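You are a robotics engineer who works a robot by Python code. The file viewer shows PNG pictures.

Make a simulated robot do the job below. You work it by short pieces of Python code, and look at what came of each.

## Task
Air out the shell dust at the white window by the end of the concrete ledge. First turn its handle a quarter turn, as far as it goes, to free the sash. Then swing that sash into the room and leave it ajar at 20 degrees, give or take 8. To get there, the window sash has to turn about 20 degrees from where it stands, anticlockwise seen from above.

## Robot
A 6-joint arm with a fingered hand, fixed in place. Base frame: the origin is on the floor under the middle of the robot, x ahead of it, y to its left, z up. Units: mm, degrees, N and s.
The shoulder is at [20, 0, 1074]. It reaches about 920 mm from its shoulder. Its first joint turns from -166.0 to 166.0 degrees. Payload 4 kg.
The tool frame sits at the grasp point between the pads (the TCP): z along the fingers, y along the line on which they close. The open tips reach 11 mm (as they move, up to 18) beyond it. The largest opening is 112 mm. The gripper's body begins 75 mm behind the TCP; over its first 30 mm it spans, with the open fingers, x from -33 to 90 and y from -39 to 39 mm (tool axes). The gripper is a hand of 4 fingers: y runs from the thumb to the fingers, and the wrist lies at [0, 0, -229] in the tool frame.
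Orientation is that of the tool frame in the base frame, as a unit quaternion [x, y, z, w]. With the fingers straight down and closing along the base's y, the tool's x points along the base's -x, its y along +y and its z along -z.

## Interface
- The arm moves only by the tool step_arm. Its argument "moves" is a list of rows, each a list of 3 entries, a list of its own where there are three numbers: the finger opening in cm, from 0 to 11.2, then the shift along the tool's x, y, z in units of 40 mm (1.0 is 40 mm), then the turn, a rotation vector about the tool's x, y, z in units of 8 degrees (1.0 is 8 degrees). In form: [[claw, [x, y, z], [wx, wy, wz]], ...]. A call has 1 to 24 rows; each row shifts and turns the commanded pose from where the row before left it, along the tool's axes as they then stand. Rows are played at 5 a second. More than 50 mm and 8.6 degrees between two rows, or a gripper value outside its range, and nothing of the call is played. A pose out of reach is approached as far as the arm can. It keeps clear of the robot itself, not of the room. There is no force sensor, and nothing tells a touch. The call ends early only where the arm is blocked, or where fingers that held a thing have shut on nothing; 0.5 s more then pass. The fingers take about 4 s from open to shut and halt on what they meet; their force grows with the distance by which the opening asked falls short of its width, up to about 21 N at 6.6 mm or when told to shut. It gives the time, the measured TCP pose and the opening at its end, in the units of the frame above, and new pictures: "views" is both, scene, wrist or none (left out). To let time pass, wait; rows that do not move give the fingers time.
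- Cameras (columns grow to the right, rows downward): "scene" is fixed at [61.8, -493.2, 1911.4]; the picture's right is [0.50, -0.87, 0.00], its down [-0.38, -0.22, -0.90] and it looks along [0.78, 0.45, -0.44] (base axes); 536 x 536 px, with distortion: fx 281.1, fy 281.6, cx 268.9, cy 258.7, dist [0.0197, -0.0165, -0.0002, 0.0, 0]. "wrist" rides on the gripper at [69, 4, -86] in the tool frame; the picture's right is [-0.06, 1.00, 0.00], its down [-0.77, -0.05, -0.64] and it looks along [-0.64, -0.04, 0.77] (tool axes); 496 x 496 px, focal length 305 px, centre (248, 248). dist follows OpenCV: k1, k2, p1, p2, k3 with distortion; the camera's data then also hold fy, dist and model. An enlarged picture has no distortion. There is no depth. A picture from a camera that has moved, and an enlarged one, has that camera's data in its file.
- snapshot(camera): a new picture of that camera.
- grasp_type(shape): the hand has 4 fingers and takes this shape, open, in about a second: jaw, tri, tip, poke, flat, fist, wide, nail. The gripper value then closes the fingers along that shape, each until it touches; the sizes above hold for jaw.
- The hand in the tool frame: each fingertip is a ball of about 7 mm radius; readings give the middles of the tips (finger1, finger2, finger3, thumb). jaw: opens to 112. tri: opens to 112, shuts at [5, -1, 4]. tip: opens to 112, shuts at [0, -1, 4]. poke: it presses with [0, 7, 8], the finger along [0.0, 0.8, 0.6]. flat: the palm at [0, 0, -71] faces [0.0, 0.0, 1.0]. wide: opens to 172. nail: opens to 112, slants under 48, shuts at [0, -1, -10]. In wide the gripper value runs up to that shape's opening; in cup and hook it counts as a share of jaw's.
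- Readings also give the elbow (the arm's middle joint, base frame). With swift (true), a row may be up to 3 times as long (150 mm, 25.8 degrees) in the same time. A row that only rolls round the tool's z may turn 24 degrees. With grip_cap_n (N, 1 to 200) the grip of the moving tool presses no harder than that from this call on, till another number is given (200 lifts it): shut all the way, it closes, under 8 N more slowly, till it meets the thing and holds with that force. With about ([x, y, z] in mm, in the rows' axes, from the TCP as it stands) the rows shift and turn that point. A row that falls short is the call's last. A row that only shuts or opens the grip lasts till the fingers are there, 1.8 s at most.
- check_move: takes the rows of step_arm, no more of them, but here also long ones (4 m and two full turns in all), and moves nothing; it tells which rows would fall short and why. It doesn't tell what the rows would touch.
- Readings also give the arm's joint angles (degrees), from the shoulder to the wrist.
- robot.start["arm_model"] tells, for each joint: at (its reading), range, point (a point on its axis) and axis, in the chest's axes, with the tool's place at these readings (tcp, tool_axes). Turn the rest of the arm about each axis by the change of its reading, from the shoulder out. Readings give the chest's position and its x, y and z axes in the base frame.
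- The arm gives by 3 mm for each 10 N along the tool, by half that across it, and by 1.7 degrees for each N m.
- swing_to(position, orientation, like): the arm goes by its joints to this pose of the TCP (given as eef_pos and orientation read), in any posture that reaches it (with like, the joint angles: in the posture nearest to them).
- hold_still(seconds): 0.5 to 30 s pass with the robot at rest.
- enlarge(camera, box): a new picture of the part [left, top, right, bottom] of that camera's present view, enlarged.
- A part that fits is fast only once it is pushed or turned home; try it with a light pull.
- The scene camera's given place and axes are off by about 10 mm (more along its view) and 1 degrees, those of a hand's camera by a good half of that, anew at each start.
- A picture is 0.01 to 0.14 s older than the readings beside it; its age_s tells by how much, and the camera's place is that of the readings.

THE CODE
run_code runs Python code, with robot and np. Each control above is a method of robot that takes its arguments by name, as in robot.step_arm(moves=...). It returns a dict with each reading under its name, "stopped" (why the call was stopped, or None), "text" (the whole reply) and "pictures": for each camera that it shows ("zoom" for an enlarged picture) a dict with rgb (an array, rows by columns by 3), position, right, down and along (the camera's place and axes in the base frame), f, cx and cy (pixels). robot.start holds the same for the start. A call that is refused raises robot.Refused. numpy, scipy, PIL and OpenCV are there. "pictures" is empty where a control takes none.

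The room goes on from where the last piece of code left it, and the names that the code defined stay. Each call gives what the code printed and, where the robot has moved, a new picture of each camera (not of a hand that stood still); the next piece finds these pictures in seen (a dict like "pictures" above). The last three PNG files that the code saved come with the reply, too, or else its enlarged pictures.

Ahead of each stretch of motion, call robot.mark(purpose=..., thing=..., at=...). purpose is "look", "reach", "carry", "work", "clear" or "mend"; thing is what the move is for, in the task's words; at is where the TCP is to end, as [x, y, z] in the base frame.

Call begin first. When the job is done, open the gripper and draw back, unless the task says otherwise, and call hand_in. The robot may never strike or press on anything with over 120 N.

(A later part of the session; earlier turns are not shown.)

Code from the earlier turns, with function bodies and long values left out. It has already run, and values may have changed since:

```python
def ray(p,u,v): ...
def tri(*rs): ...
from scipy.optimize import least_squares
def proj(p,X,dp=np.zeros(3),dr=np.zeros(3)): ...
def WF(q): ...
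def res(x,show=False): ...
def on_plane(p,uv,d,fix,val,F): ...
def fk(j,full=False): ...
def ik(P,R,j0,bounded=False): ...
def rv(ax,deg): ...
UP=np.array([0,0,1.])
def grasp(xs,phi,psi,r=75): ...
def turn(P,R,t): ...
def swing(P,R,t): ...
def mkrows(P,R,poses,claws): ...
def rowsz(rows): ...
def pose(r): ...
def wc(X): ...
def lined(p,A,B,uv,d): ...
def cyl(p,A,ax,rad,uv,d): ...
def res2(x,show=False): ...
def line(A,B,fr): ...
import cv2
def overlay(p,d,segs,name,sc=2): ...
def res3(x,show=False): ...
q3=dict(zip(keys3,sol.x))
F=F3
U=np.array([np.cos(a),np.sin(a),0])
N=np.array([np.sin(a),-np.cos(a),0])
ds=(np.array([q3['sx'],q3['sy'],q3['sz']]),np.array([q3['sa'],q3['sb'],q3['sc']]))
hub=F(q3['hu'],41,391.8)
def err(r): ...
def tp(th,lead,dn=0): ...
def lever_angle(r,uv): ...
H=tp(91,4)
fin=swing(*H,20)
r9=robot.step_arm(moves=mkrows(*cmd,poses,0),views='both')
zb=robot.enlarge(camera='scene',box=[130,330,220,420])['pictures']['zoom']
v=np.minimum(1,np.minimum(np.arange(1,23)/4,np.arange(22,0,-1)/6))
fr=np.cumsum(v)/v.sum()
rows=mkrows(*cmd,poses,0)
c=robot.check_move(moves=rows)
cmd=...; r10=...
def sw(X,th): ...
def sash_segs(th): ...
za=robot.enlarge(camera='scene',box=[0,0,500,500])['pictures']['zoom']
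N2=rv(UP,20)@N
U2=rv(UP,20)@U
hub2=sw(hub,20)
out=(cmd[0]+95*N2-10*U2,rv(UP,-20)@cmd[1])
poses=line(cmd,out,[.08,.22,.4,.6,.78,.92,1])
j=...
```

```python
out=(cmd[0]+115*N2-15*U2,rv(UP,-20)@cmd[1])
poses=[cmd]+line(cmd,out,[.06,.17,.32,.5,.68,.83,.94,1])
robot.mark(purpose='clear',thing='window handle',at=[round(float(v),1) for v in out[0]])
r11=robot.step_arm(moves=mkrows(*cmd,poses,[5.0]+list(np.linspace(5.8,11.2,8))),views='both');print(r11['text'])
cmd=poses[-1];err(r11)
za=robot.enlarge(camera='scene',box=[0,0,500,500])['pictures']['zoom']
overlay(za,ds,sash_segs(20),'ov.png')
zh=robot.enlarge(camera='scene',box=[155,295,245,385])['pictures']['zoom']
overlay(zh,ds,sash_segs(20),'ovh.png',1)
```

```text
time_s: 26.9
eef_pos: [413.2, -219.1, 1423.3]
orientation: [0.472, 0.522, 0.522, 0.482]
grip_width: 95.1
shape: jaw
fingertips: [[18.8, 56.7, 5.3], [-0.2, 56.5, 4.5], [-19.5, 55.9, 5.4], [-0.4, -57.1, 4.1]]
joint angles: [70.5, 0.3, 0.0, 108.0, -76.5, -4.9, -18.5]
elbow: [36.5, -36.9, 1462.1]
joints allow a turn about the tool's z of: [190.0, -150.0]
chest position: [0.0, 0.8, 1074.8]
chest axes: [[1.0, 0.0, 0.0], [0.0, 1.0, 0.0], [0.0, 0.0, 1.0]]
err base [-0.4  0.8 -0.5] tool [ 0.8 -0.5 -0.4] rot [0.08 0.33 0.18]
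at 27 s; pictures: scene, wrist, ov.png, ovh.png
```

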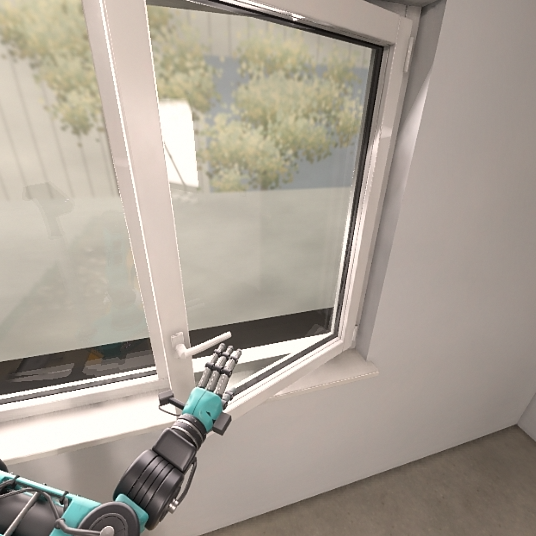

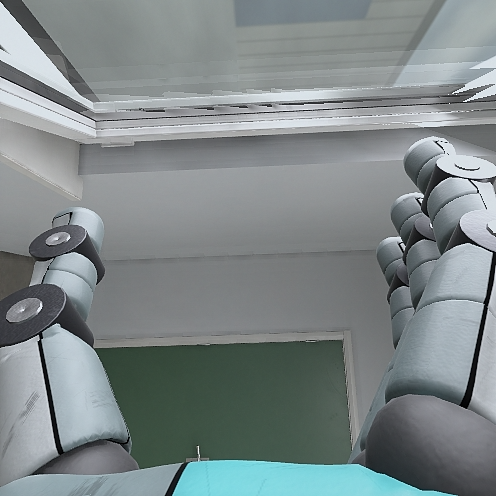

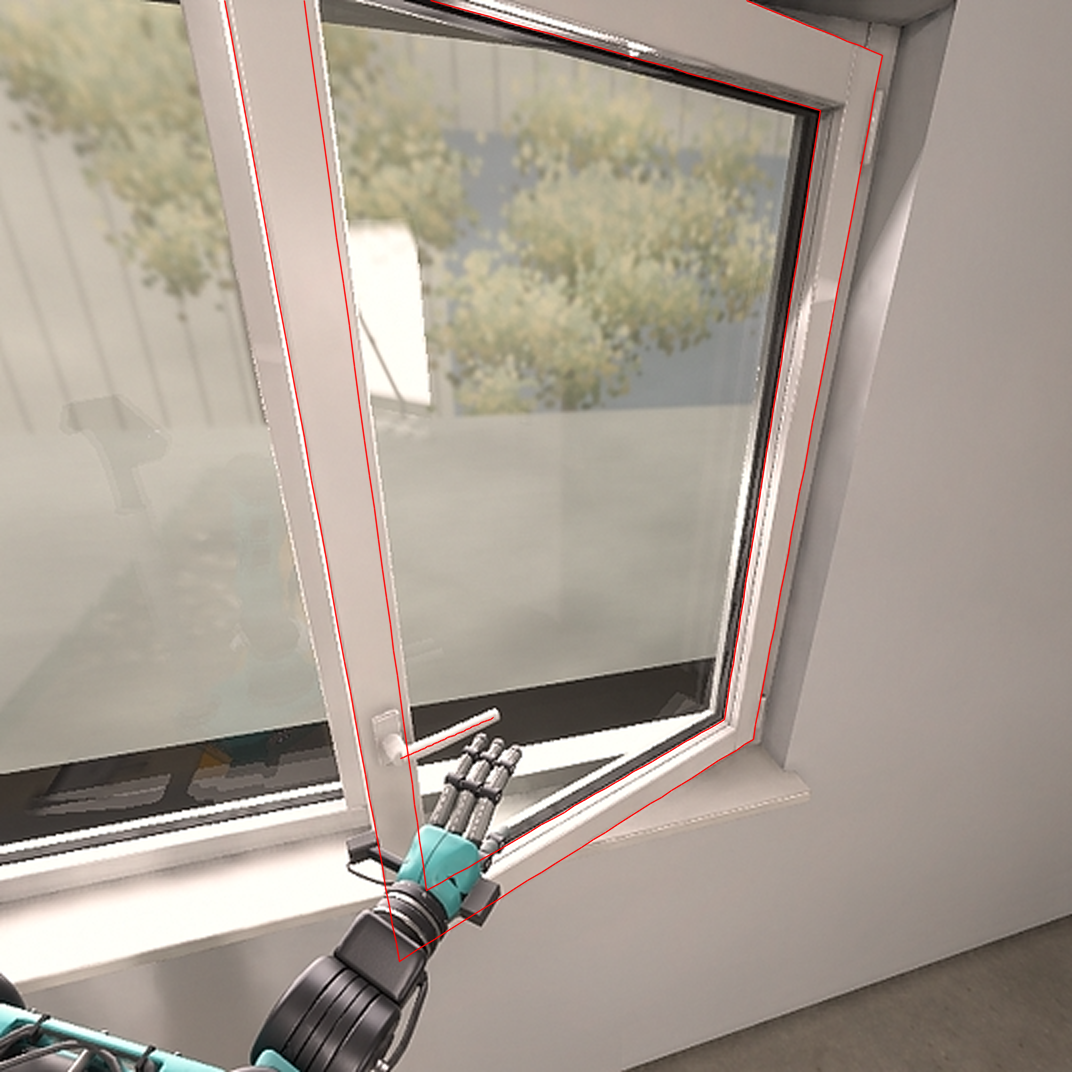

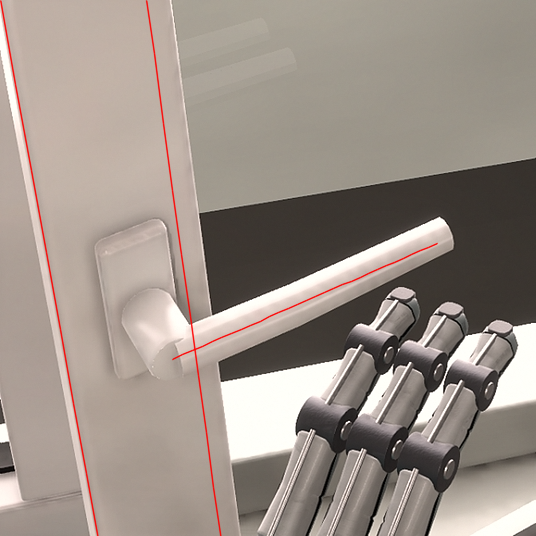

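```python
r12=robot.hold_still(seconds=2);print(r12['grip_width'])
zh2=robot.enlarge(camera='scene',box=[155,295,245,385])['pictures']['zoom']
g=lambda p,b:cv2.cvtColor(np.array(p['rgb']).astype(np.uint8),cv2.COLOR_RGB2GRAY)[b[1]:b[3],b[0]:b[2]].astype(np.float32)
for b in [(80,205,200,390),(390,200,470,275)]:
    m=cv2.matchTemplate(g(zh2,(b[0]-10,b[1]-10,b[2]+10,b[3]+10)),g(zh,b),cv2.TM_CCOEFF_NORMED);print(np.array(cv2.minMaxLoc(m)[3])-10,m.max())
print('sash angle',least_squares(lambda x:proj(zh2,sw(F(q3['hu'],q3['pt'],q3['hz']+q3['pl']),x[0]),*ds)-(131,241),[20]).x)
```

```text
111.6
[0 0] 0.9986519
[0 0] 0.9997992
sash angle [19.88259831]
at 29 s; pictures: scene, wrist, 054_zoom.png
```

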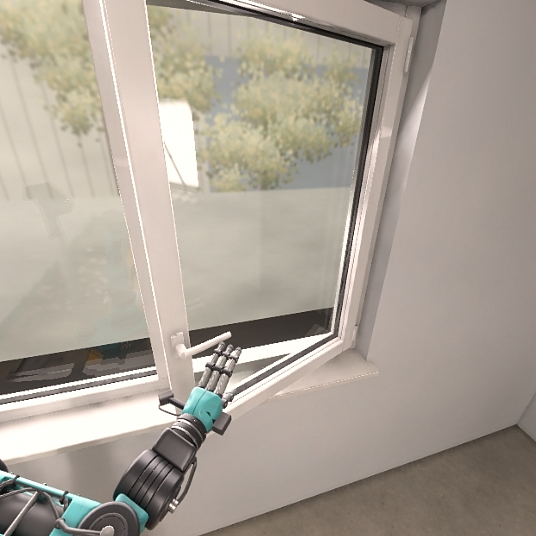

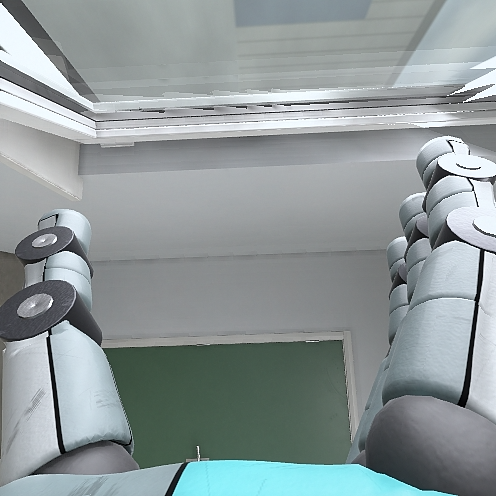

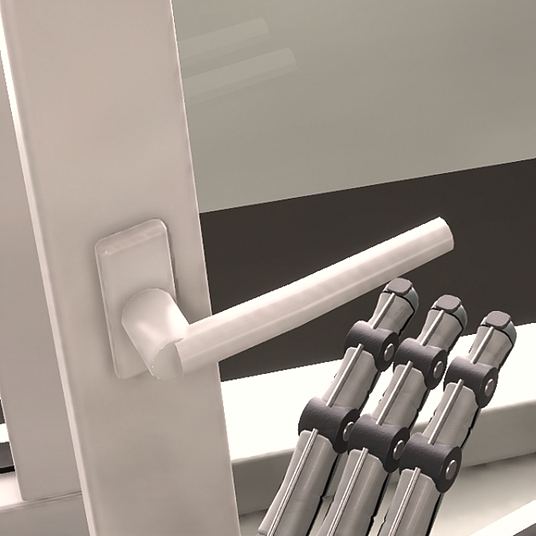

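Request:
hand_in()

```text
Handed in.
```

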